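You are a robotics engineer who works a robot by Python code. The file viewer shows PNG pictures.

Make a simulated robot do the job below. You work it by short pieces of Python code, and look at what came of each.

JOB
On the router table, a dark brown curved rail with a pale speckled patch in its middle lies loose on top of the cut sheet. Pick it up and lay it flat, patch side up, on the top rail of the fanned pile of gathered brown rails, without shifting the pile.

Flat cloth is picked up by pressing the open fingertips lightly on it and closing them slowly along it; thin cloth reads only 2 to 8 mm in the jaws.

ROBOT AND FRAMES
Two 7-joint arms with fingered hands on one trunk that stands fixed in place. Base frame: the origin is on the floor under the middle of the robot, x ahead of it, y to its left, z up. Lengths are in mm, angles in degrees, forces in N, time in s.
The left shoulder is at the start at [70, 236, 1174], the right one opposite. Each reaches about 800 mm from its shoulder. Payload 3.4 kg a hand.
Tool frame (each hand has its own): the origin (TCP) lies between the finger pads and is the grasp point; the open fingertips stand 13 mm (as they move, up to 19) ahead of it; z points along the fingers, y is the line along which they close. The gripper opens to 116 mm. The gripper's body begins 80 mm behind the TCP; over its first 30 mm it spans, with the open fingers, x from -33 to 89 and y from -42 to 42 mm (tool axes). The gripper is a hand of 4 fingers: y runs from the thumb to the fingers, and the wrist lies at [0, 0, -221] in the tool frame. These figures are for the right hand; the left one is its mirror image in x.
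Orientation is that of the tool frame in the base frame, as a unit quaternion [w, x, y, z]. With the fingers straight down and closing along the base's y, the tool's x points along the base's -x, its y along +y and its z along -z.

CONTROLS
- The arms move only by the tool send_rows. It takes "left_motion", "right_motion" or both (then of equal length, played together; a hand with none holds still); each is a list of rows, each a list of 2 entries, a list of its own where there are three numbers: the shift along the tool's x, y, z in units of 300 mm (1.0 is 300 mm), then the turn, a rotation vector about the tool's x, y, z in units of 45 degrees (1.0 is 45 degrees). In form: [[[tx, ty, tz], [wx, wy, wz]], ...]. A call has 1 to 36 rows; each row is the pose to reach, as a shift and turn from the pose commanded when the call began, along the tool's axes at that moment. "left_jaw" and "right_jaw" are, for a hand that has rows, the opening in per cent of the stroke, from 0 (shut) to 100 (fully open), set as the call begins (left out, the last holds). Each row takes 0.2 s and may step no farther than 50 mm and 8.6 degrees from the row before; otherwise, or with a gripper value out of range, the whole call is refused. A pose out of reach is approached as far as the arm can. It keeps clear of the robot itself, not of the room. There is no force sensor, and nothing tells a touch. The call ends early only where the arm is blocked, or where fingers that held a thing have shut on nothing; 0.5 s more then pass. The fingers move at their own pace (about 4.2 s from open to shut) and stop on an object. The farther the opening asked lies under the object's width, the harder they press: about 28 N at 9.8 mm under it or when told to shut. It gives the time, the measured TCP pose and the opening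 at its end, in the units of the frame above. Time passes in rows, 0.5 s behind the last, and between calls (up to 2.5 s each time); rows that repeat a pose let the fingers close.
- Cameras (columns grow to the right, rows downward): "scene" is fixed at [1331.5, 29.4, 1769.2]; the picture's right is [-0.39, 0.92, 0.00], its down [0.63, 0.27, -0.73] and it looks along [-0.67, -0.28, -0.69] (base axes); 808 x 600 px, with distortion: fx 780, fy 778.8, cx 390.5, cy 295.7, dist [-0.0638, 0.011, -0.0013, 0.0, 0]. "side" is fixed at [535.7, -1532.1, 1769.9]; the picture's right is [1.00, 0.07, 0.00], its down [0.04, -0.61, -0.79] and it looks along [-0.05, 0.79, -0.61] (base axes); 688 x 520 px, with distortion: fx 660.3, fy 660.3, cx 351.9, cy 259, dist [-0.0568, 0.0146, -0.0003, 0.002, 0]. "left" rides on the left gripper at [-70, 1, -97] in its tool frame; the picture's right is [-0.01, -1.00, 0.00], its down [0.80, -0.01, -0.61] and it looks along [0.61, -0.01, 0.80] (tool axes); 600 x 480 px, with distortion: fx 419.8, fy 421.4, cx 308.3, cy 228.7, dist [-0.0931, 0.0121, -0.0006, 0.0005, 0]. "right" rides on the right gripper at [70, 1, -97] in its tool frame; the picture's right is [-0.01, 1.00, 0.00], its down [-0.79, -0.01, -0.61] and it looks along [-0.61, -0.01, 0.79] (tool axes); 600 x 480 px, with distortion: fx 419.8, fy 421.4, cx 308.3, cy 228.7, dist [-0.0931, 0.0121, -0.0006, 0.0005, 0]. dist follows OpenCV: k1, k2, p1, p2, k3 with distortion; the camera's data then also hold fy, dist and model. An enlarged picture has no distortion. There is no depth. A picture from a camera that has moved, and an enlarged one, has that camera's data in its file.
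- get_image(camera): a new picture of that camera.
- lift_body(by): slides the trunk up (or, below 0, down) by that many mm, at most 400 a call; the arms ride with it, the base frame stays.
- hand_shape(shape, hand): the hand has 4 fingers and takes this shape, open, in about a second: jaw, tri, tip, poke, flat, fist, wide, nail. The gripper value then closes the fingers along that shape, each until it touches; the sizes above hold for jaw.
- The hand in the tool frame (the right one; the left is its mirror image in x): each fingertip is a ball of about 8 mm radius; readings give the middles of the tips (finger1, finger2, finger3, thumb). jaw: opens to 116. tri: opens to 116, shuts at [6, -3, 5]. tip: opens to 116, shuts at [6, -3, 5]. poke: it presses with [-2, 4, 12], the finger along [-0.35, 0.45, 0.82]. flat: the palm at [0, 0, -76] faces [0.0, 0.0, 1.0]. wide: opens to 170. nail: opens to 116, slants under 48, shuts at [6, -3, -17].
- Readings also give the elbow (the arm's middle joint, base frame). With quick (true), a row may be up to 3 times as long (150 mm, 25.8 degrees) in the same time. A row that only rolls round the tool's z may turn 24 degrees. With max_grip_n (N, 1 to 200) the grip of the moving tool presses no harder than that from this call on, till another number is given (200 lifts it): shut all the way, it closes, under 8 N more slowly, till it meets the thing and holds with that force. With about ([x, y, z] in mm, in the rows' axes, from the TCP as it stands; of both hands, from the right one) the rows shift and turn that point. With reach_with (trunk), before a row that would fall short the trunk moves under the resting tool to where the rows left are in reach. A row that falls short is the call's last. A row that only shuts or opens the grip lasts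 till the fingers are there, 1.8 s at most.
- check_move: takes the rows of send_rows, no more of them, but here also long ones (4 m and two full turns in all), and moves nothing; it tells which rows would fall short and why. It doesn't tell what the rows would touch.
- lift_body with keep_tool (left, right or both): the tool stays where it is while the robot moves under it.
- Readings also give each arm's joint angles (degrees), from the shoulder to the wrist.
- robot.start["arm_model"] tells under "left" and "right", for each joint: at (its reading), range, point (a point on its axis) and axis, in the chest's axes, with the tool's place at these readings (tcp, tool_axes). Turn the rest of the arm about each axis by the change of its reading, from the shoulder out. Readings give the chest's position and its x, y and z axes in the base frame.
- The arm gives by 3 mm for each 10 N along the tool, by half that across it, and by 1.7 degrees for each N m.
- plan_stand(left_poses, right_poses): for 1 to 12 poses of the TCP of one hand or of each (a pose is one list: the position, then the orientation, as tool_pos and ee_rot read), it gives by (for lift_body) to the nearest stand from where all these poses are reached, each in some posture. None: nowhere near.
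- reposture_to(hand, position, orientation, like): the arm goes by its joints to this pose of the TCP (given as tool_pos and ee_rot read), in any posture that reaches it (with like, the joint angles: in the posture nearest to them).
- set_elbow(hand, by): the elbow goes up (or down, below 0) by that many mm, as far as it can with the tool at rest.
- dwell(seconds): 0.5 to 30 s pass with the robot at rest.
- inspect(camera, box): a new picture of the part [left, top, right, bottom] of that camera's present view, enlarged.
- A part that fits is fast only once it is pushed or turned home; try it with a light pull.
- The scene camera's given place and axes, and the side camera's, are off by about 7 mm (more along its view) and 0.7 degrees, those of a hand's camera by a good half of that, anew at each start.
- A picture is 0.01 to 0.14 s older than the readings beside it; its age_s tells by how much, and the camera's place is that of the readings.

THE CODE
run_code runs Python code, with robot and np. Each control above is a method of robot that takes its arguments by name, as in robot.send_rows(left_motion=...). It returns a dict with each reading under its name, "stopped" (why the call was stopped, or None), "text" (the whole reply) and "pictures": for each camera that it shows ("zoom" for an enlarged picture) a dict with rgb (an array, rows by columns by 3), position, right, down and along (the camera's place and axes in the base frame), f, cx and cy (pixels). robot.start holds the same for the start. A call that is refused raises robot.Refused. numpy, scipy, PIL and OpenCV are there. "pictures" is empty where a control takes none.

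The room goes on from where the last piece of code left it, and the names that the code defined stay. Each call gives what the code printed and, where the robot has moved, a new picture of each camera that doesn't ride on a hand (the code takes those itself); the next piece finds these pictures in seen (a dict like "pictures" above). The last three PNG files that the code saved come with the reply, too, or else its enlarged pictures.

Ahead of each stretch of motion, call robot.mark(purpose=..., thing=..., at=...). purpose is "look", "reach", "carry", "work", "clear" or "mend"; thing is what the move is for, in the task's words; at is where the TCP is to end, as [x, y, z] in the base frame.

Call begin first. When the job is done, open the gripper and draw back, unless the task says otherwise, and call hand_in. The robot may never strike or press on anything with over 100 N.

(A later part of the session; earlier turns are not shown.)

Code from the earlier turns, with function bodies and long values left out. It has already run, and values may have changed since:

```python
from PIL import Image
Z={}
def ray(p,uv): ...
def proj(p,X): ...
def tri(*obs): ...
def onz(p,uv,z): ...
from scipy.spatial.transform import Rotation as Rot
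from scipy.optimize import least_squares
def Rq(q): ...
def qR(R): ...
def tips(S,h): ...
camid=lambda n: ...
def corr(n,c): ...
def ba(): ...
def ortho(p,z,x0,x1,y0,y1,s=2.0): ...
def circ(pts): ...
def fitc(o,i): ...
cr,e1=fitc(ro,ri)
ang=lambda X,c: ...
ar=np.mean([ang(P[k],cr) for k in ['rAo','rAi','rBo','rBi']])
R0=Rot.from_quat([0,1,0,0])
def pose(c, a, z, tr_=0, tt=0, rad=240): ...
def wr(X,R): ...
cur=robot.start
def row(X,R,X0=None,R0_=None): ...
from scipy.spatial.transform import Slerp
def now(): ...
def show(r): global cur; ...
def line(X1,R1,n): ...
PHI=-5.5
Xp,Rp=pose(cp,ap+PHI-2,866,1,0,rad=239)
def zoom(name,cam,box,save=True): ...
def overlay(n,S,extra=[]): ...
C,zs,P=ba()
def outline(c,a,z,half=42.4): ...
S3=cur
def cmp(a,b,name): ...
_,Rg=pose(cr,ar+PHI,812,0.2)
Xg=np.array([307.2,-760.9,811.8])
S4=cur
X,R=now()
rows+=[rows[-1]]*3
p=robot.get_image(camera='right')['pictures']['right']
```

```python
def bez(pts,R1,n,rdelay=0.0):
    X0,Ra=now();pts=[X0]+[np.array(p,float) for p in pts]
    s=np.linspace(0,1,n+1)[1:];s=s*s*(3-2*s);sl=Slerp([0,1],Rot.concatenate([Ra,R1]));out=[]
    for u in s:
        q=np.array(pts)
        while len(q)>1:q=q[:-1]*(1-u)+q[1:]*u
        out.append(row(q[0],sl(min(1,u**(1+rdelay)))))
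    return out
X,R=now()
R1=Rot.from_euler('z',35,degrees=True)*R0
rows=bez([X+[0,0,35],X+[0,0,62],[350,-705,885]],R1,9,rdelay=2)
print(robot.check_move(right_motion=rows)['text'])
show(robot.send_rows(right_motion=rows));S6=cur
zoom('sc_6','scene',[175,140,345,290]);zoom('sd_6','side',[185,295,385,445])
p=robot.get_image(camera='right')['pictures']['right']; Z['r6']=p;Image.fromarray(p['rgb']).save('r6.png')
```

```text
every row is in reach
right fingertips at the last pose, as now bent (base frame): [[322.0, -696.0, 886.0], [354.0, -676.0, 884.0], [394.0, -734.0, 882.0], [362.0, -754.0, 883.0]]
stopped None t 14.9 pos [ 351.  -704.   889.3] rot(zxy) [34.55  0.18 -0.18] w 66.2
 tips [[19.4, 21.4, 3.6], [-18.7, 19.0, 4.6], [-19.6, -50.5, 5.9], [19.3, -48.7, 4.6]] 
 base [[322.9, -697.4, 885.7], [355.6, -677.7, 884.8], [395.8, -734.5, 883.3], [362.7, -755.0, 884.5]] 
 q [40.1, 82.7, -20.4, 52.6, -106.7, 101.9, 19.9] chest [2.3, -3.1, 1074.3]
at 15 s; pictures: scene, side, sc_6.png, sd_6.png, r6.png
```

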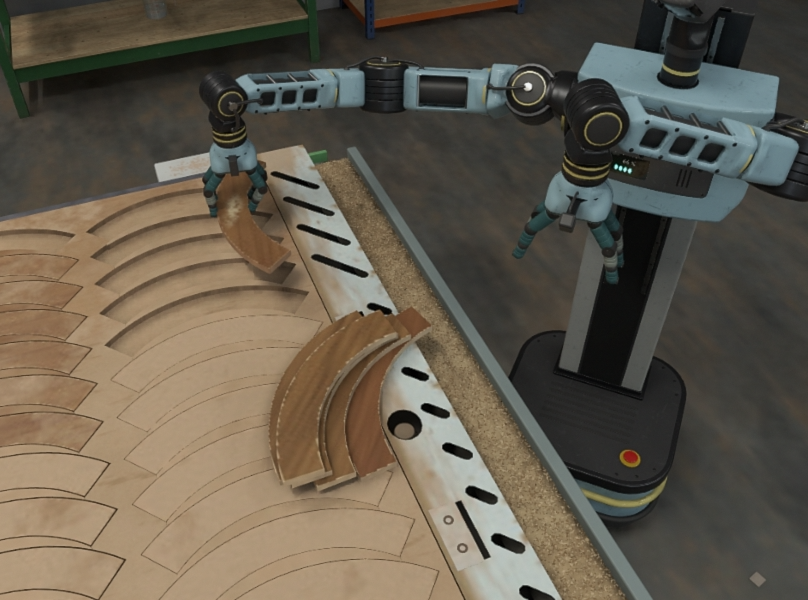

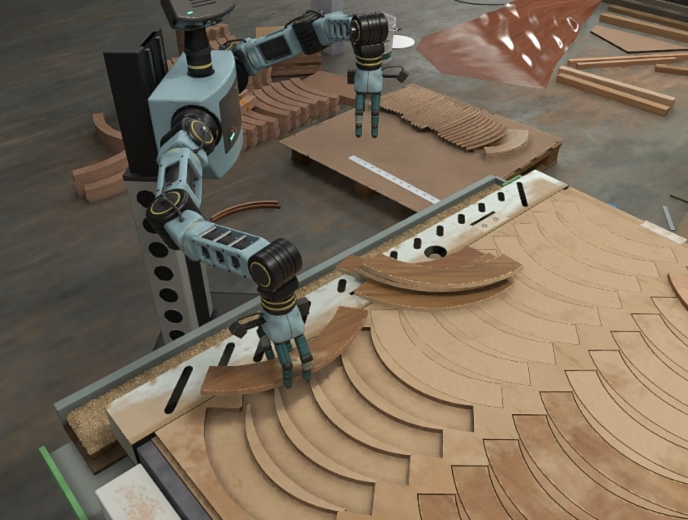

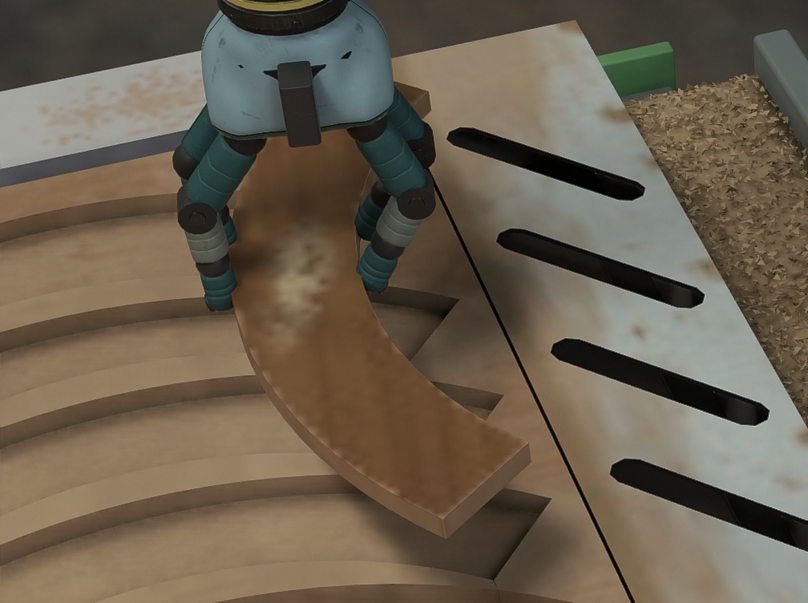

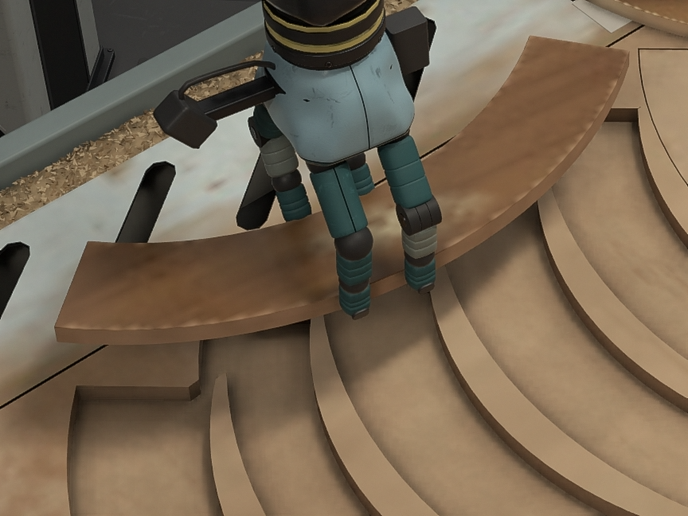

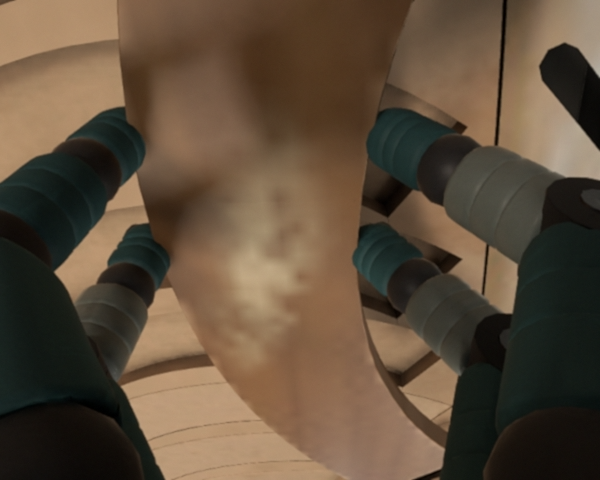

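```python
def zc(n): return corr(n,C[camid(n)])
keys=['Ao','Ai','Bi','Bo']
# rail frame: origin top face mid-arc, x toward end B, y inward, z up
def frame(pre):
    Q=np.array([P[pre+k] for k in keys]);ex=(Q[2]+Q[3]-Q[0]-Q[1]);ex/=np.linalg.norm(ex)
    R=Rot.from_matrix(np.c_[ex,np.cross([0,0,1],ex),[0,0,1]]);o=Q.mean(0)-R.apply([0,240.35*(1-np.cos(np.radians(42.4))),0])
    return o,R,R.inv().apply(Q-o)
o_r,R_r,M=frame('r');o_p,R_p,Mp=frame('p');print(M,Mp,o_p,R_p.as_euler('ZXY',degrees=True))
MM=dict(zip(keys,(M+Mp)/2))
def fitrail(obs,o0,R0_,MM=MM):
    cams={n:zc(n) for n,_,_ in obs}
    def res(x):
        R=Rot.from_rotvec(x[3:]/200)*R0_
        return np.concatenate([proj(cams[n],x[:3]+R.apply(MM[k]))[0]-uv for n,k,uv in obs])
    s=least_squares(res,np.r_[o0,0,0,0]);R=Rot.from_rotvec(s.x[3:]/200)*R0_
    print('rail',s.x[:3],R.as_euler('ZXY',degrees=True),'res px',s.fun.round(1));print(s.x[:3]+R.apply(np.array([MM[k] for k in keys])))
    return s.x[:3],R
X,R=now()
o6,R6=fitrail([('sc_6','Ai',(428,93)),('sc_6','Bi',(529,442)),('sc_6','Bo',(444,518)),('sd_6','Ao',(55,327)),('sd_6','Ai',(88,241)),('sd_6','Bi',(529,36)),('sd_6','Bo',(629,49))],X,R_r,dict(zip(keys,M)))
tcp_in=R6.inv().apply(X-o6);R_in=R6.inv()*R
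print('tcp in rail',tcp_in,(R_in*R0.inv()).as_euler('ZXY',degrees=True),'tips in rail',R6.inv().apply(tips(cur,'right')-o6))
def place(da,inw,dz):
    c=o_p+R_p.apply([0,240.35,0]);Rr=Rot.from_euler('z',da,degrees=True)*R_p
    o=c+Rr.apply([0,-240.35+inw,0])+[0,0,12+dz]
    return o+Rr.apply(tcp_in),Rr*R_in
for da in [0,-1,-2,-3]:
    Xp,Rp=place(da,2,0);print(da,Xp,(Rp*R0.inv()).as_euler('ZXY',degrees=True),np.linalg.norm(wr(Xp,Rp)-[69.6,-237,1074.3]))
print(np.linalg.norm(wr(np.array(S4['right_tool_pos']),Rq(S4['right_ee_rot']))-[69.6,-237,1074.3]))
```

```text
[[-181.51   40.59    0.  ]
 [-142.1    85.13    0.  ]
 [ 141.86   84.75    0.  ]
 [ 181.75   40.98    0.  ]] [[-182.02   40.64    0.  ]
 [-142.2    85.08    0.  ]
 [ 142.33   84.33    0.  ]
 [ 181.88   41.39    0.  ]] [ 656.52 -392.49  846.54] [2.45 0.   0.  ]
rail [ 378.42 -703.1   887.41] [39.   -0.38  0.14] res px [ 1.  -1.  -0.   0.2  0.5 -1.   0.9  0.   0.6  0.8  1.   0.  -0.5  1.1]
[[ 211.82 -785.77  887.58]
 [ 214.41 -726.36  887.18]
 [ 435.34 -547.97  886.5 ]
 [ 493.89 -556.87  886.7 ]]
tcp in rail [-21.89  16.54   1.95] [-4.45  0.58 -0.29] tips in rail [[-39.55  39.42  -1.53]
 [ -1.74  34.08  -2.37]
 [ -6.23 -35.27  -4.36]
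 [-44.88 -30.47  -3.24]]
0 [ 633.87 -374.9   860.49] [-2.    0.58 -0.29] 580.2975905896568
-1 [ 629.98 -374.65  860.49] [-3.    0.58 -0.29] 576.4288623253545
-2 [ 626.11 -374.33  860.49] [-4.    0.58 -0.29] 572.5494662119572
-3 [ 622.24 -373.94  860.49] [-5.    0.58 -0.29] 568.6603777364973
576.811085458366
at 15 s; pictures: none, as the robot has not moved
```

```python
Xp,Rp=place(-1.6,0,0)
robot.mark(purpose='carry',thing='dark brown curved rail with the pale patch',at=[float(v) for v in Xp])
X,R=now();Xh=Xp+[0,0,14]
m1=X+(Xh-X)*0.4;m1[2]=895;m2=X+(Xh-X)*0.85;m2[2]=897
rows=bez([m1,m2,Xh],Rp,18)
t=robot.check_move(right_motion=rows)['text'];print(t)
if t.startswith('every row'):
    show(robot.send_rows(right_motion=rows));S7=cur
    zoom('sc_7','scene',[240,290,460,510]);zoom('sd_7','side',[345,205,535,325])
    p=robot.get_image(camera='right')['pictures']['right']; Z['r7']=p;Image.fromarray(p['rgb']).save('r7.png')
```

```text
every row is in reach
right fingertips at the last pose, as now bent (base frame): [[608.0, -352.0, 869.0], [645.0, -356.0, 867.0], [641.0, -425.0, 866.0], [603.0, -422.0, 867.0]]
stopped None t 19.3 pos [ 625.6 -374.3  871.7] rot(zxy) [-3.44  0.58 -0.1 ] w 65.7
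 tips [[19.4, 21.4, 3.6], [-18.7, 19.0, 4.6], [-19.6, -50.5, 5.9], [19.3, -48.7, 4.6]] 
 base [[607.5, -351.7, 868.3], [645.4, -356.4, 867.3], [642.2, -425.8, 865.3], [603.4, -421.7, 866.6]] 
 q [79.0, 27.3, -44.4, 34.3, -129.3, 102.3, 91.9] chest [4.5, -3.0, 1074.0]
at 19 s; pictures: scene, side, sc_7.png, sd_7.png, r7.png
```

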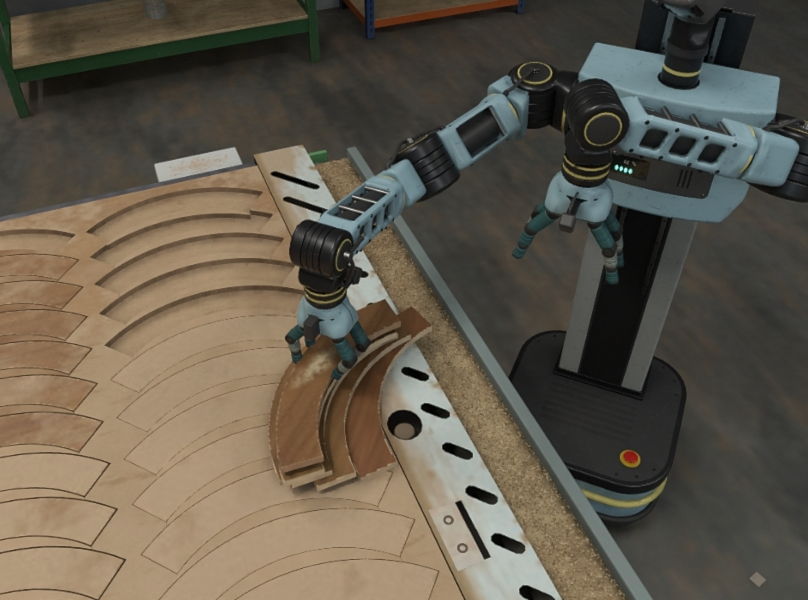

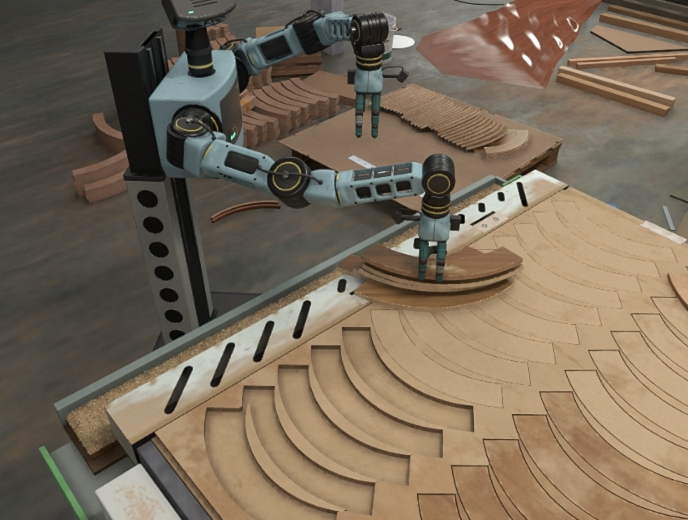

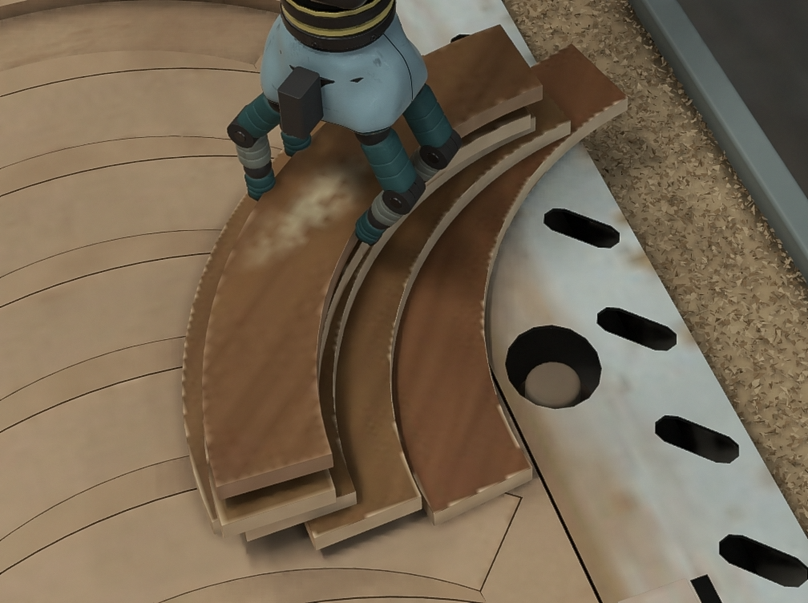

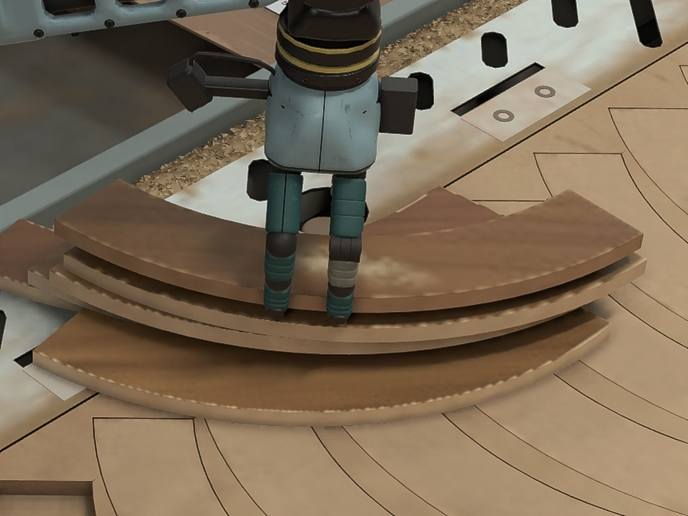

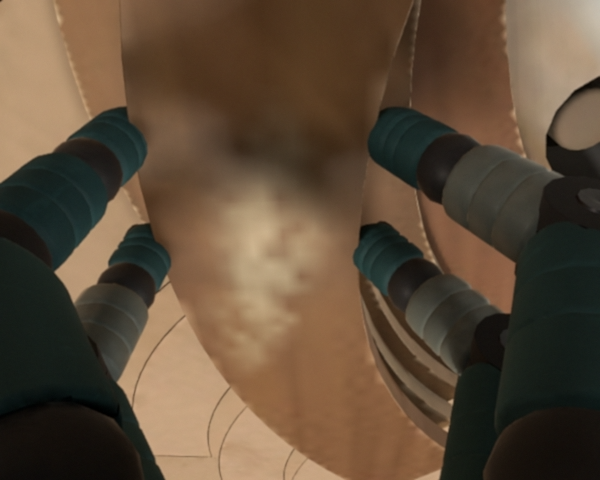

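```python
X,R=now()
o7,R7=fitrail([('sc_7','Ao',(500,25)),('sc_7','Ai',(542,85)),('sc_7','Bi',(331,453)),('sc_7','Bo',(217,485)),('sd_7','Ao',(54,219)),('sd_7','Ai',(119,179)),('sd_7','Bi',(568,190)),('sd_7','Bo',(644,233))],X,R_p)
fitrail([('sc_7','Ai',(533,116)),('sc_7','Bi',(334,489)),('sc_7','Bo',(221,522)),('sd_7','Ao',(63,254)),('sd_7','Bo',(647,260))],o_p,R_p)
print(o_p,R7.inv().apply(X-o7))
zoom('sc_7B','scene',[250,410,385,510]);zoom('sc_7A','scene',[320,280,455,380]);zoom('sd_7m','side',[380,225,495,311])
```

```text
rail [ 649.32 -391.37  869.86] [ 0.87 -0.34 -0.19] res px [-0.3 -1.1  0.6  1.   0.  -1.   0.7  0.   0.5  0.4  0.4 -0.1  1.3  0.3
 -0.7  0.4]
[[ 466.96 -353.53  869.01]
 [ 505.89 -308.44  868.88]
 [ 790.11 -304.67  869.83]
 [ 830.49 -347.41  870.22]]
rail [ 656.12 -392.36  847.81] [ 2.17 -1.51 -0.11] res px [-0.6  0.9 -0.8 -0.9  0.8  0.4  0.5 -0.6 -0.7  0.1]
[[ 472.95 -358.68  846.38]
 [ 510.85 -312.74  845.28]
 [ 794.91 -302.52  845.85]
 [ 836.25 -344.31  847.07]]
[ 656.52 -392.49  846.54] [-23.45  17.42   2.02]
at 19 s; pictures: sc_7B.png, sc_7A.png, sd_7m.png
```

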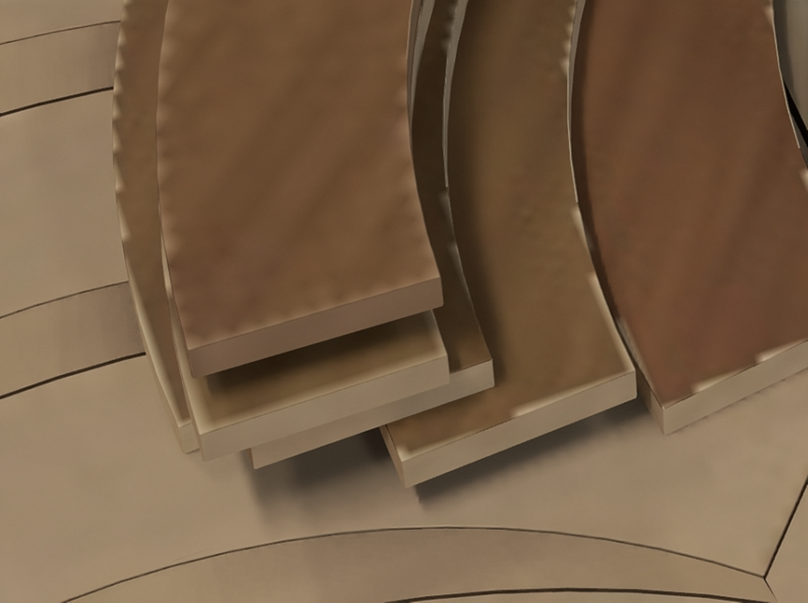

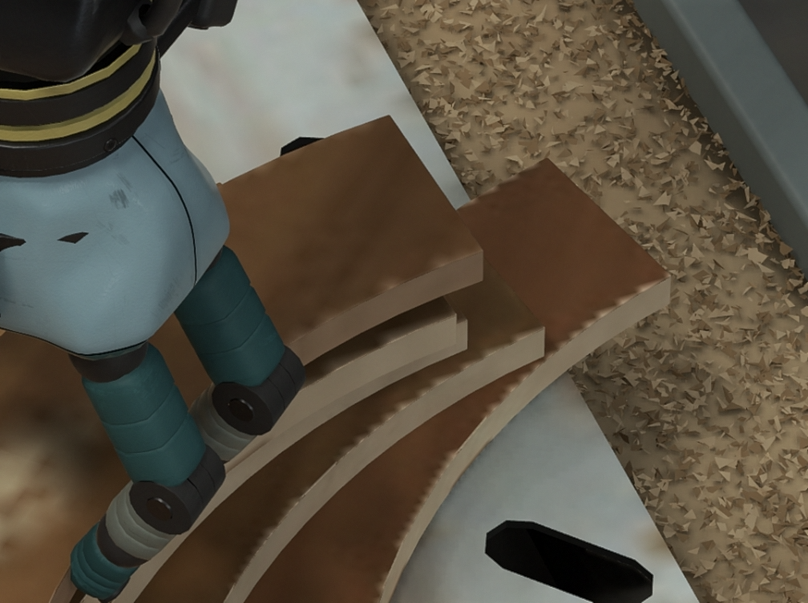

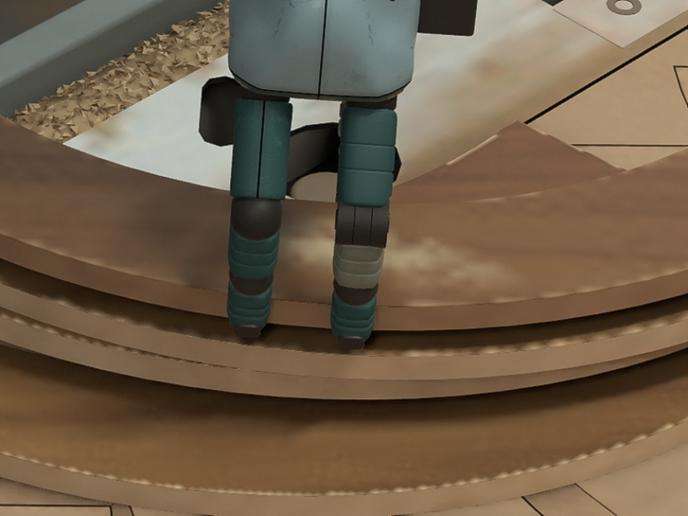

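```python
X,R=now()
show(robot.send_rows(right_motion=line(X+[0.5,-0.8,-10.2],R,7)));S8=cur
zoom('sc_8','scene',[240,290,460,510]);zoom('sd_8','side',[345,205,535,325]);zoom('sd_8m','side',[380,225,495,311])
```

```text
stopped None t 21.2 pos [ 625.7 -374.4  862.1] rot(zxy) [-3.44  0.58 -0.1 ] w 65.0
 tips [[19.4, 21.4, 3.6], [-18.7, 19.0, 4.6], [-19.6, -50.5, 5.9], [19.3, -48.0, 4.6]] 
 base [[607.6, -351.8, 858.7], [645.5, -356.5, 857.7], [642.3, -425.9, 855.7], [603.6, -421.1, 857.0]] 
 q [78.2, 27.2, -44.6, 33.8, -129.2, 101.2, 91.6] chest [4.5, -3.0, 1074.0]
at 21 s; pictures: scene, side, sc_8.png, sd_8.png, sd_8m.png
```

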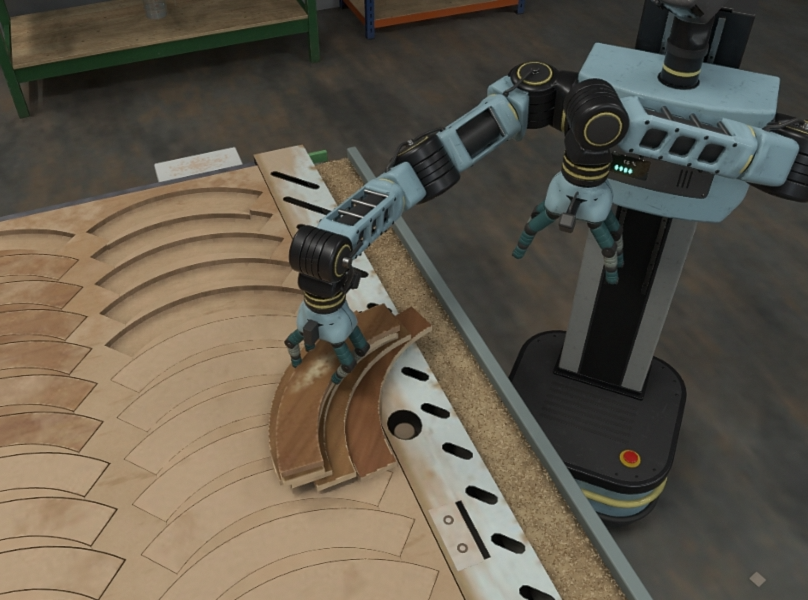

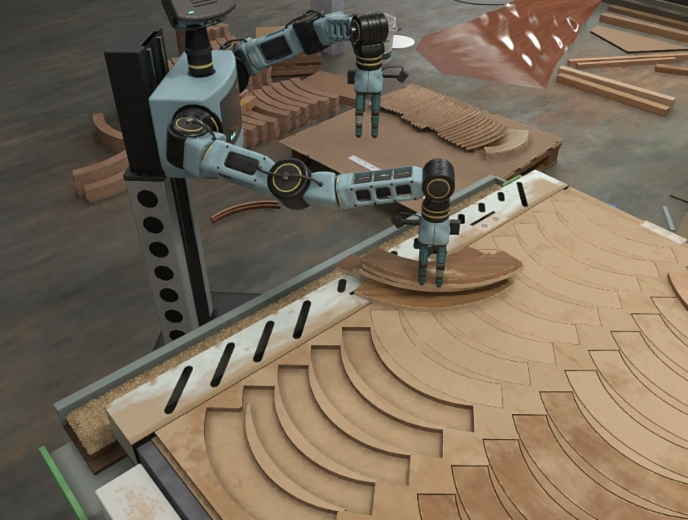

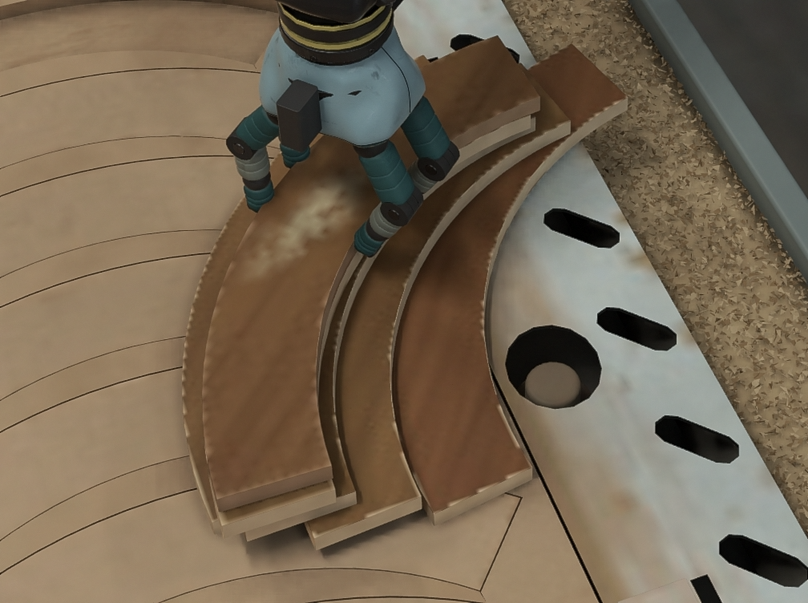

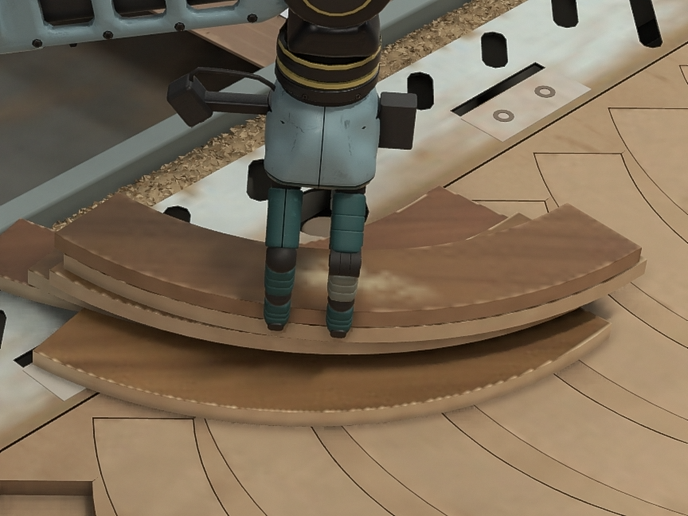

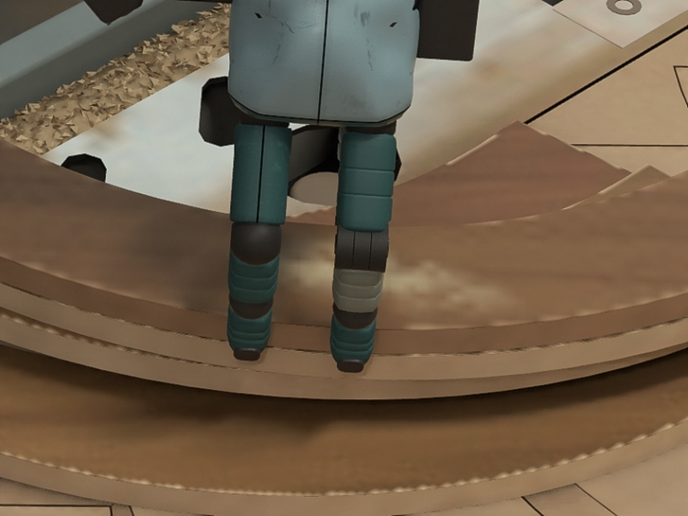

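```python
X,R=now()
robot.mark(purpose='clear',thing='dark brown curved rail with the pale patch',at=[520.0,-385.0,960.0])
rows=[row(X+[0,0,-0.5],R)]*9
show(robot.send_rows(right_motion=rows,right_jaw=100));S9=cur
zoom('sc_9','scene',[240,290,460,510]);zoom('sd_9','side',[345,205,535,325])
p=robot.get_image(camera='right')['pictures']['right']; Z['r9']=p;Image.fromarray(p['rgb']).save('r9.png')
```

```text
stopped None t 24.0 pos [ 625.9 -373.9  861.4] rot(zxy) [-3.44  0.58 -0.21] w 115.6
 tips [[18.9, 66.4, 5.6], [-19.5, 65.7, 4.5], [-19.3, -66.5, 4.4], [18.8, -66.1, 5.9]] 
 base [[611.0, -306.4, 856.4], [649.3, -309.4, 857.6], [641.2, -441.4, 856.4], [603.2, -438.7, 854.8]] 
 q [78.1, 27.2, -44.6, 33.9, -129.2, 101.1, 91.7] chest [4.2, -2.8, 1074.0]
at 24 s; pictures: scene, side, sc_9.png, sd_9.png, r9.png
```

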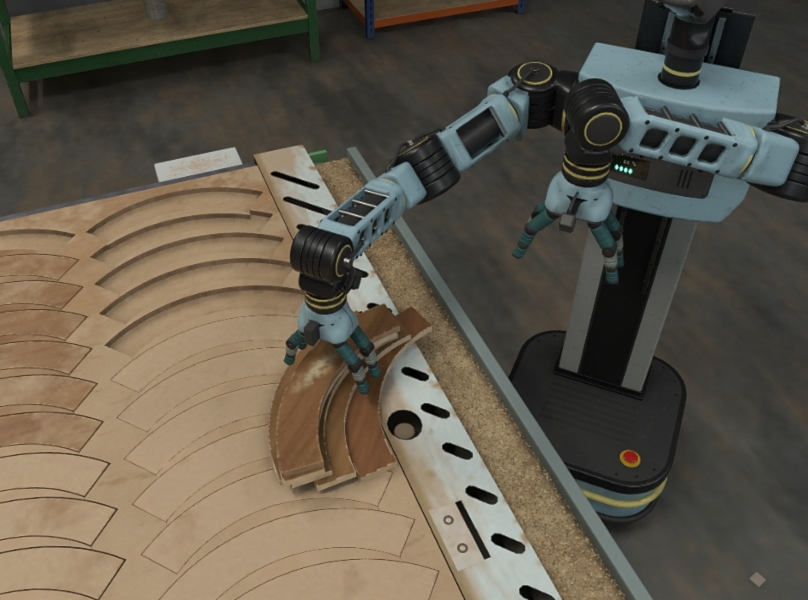

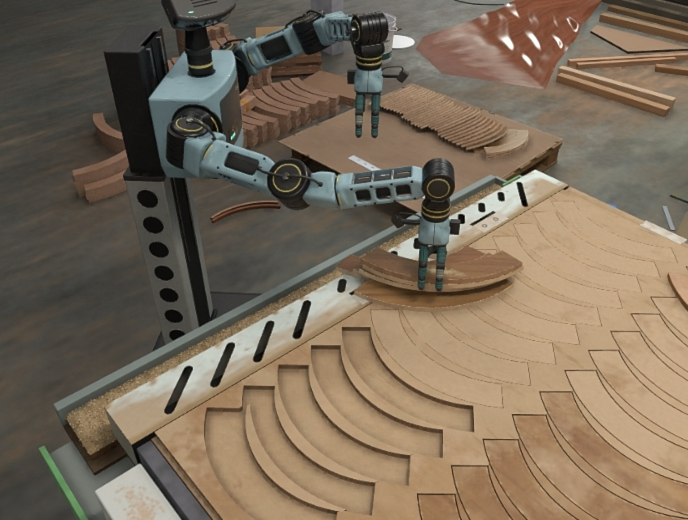

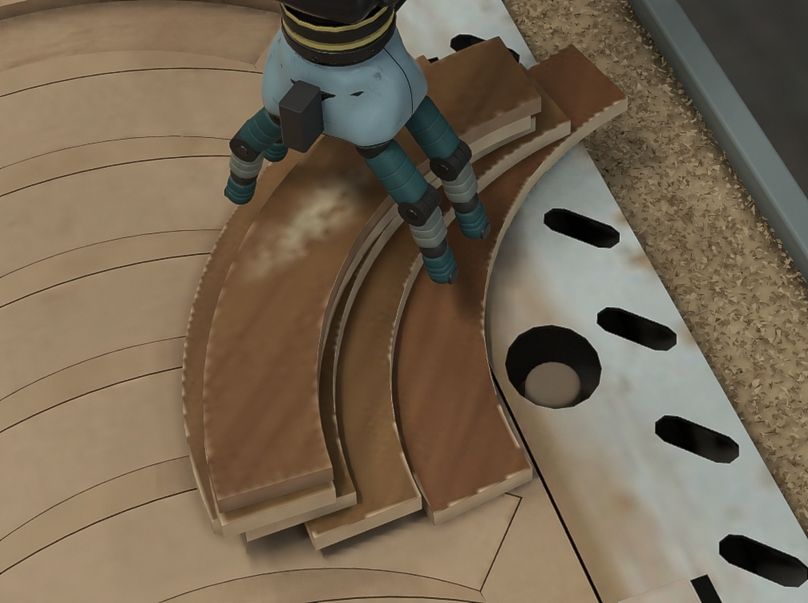

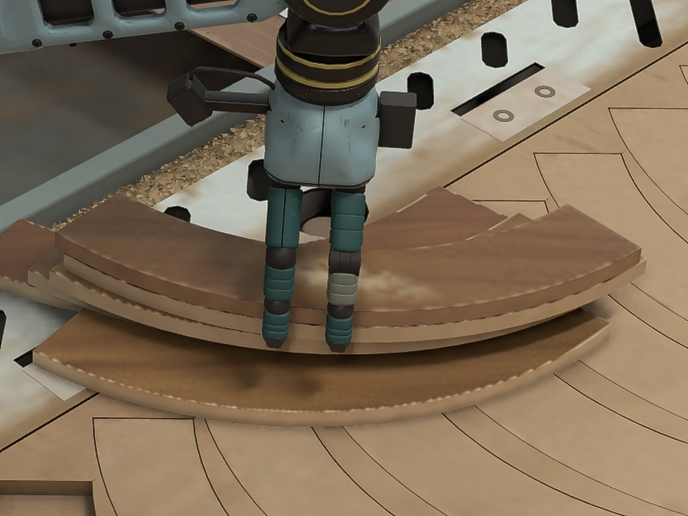

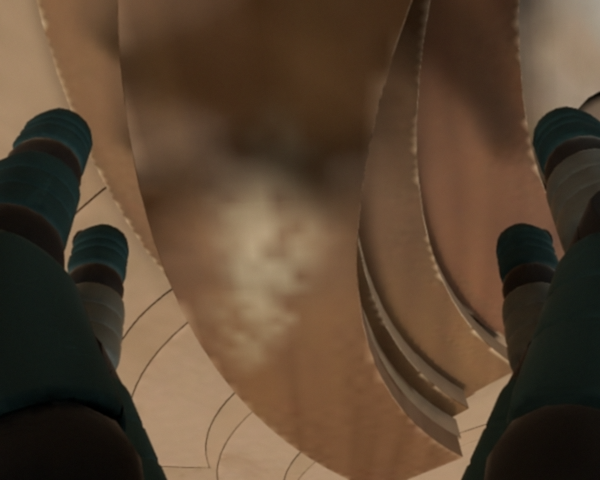

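```python
X,R=now()
for end in ([520,-420,960],[520,-440,945],[540,-440,930]):
    rows=bez([X+[-2,-6,40],X+[-10,-12,end[2]-X[2]-10],end],R,10)
    t=robot.check_move(right_motion=rows)['text'];print(end,t)
    if t.startswith('every row'):
        robot.mark(purpose='clear',thing='dark brown curved rail with the pale patch',at=[float(v) for v in end])
        show(robot.send_rows(right_motion=rows));break
zoom('sc_10','scene',[240,290,460,510]);zoom('sd_10','side',[330,205,540,345])
cmp('sc_pile','sc_10','c3.png')
```

```text
[520, -420, 960] every row is in reach
right fingertips at the last pose, as now bent (base frame): [[505.0, -354.0, 955.0], [543.0, -356.0, 955.0], [535.0, -488.0, 955.0], [497.0, -485.0, 954.0]]
stopped None t 27.3 pos [ 520.2 -420.6  960.1] rot(zxy) [-3.44  0.58 -0.21] w 115.6
 tips [[18.9, 66.4, 5.6], [-18.5, 66.6, 3.4], [-19.3, -66.5, 4.4], [18.8, -66.1, 5.9]] 
 base [[505.3, -353.1, 955.1], [542.7, -355.2, 957.4], [535.5, -488.1, 955.1], [497.5, -485.4, 953.5]] 
 q [79.4, 56.8, -52.4, 74.4, -104.1, 115.1, 105.9] chest [2.7, -1.7, 1072.8]
at 27 s; pictures: scene, side, sc_10.png, sd_10.png, c3.png
```

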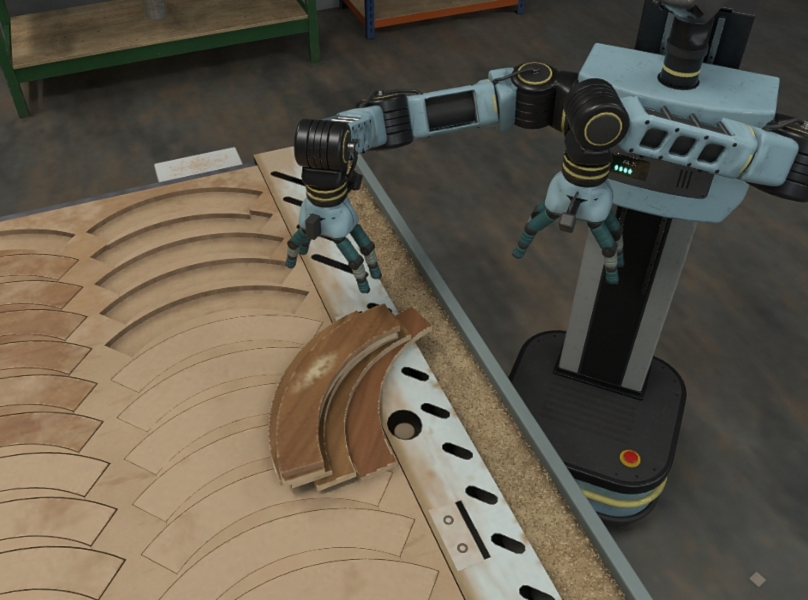

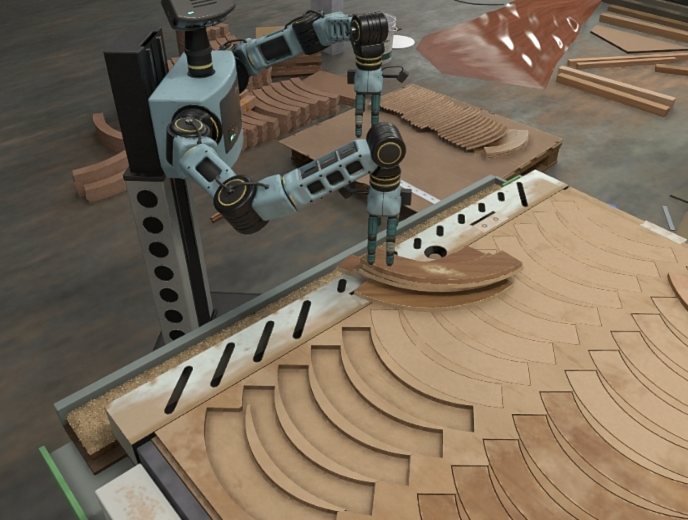

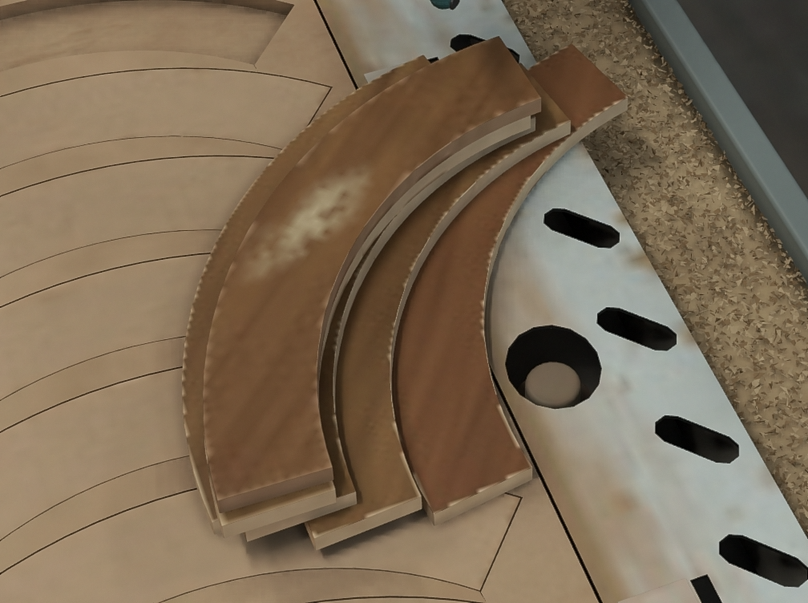

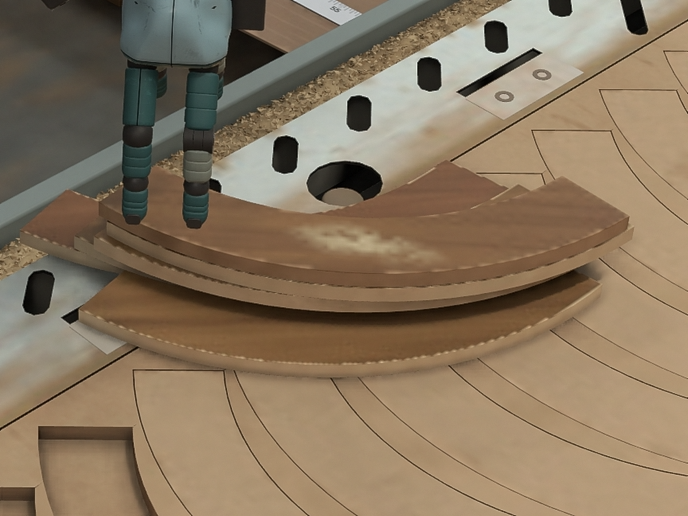

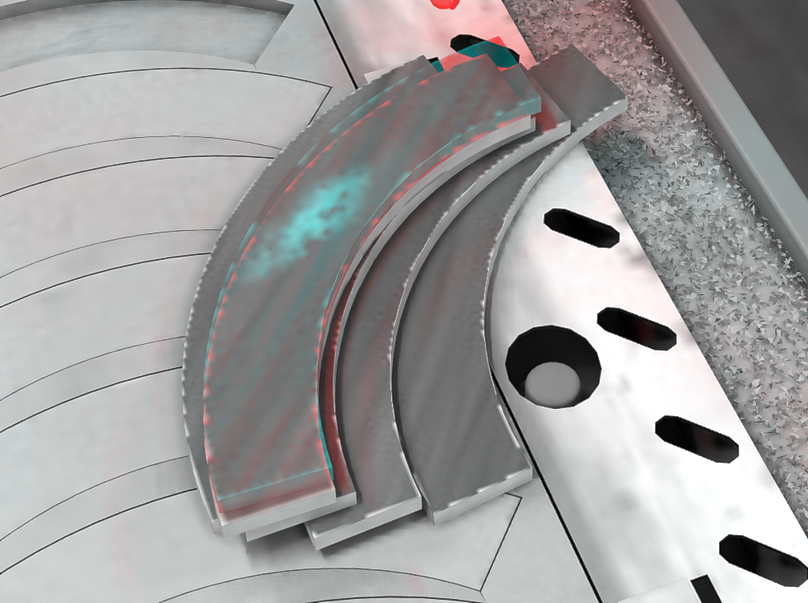

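Request:
hand_in()

```text
Handed in.
```

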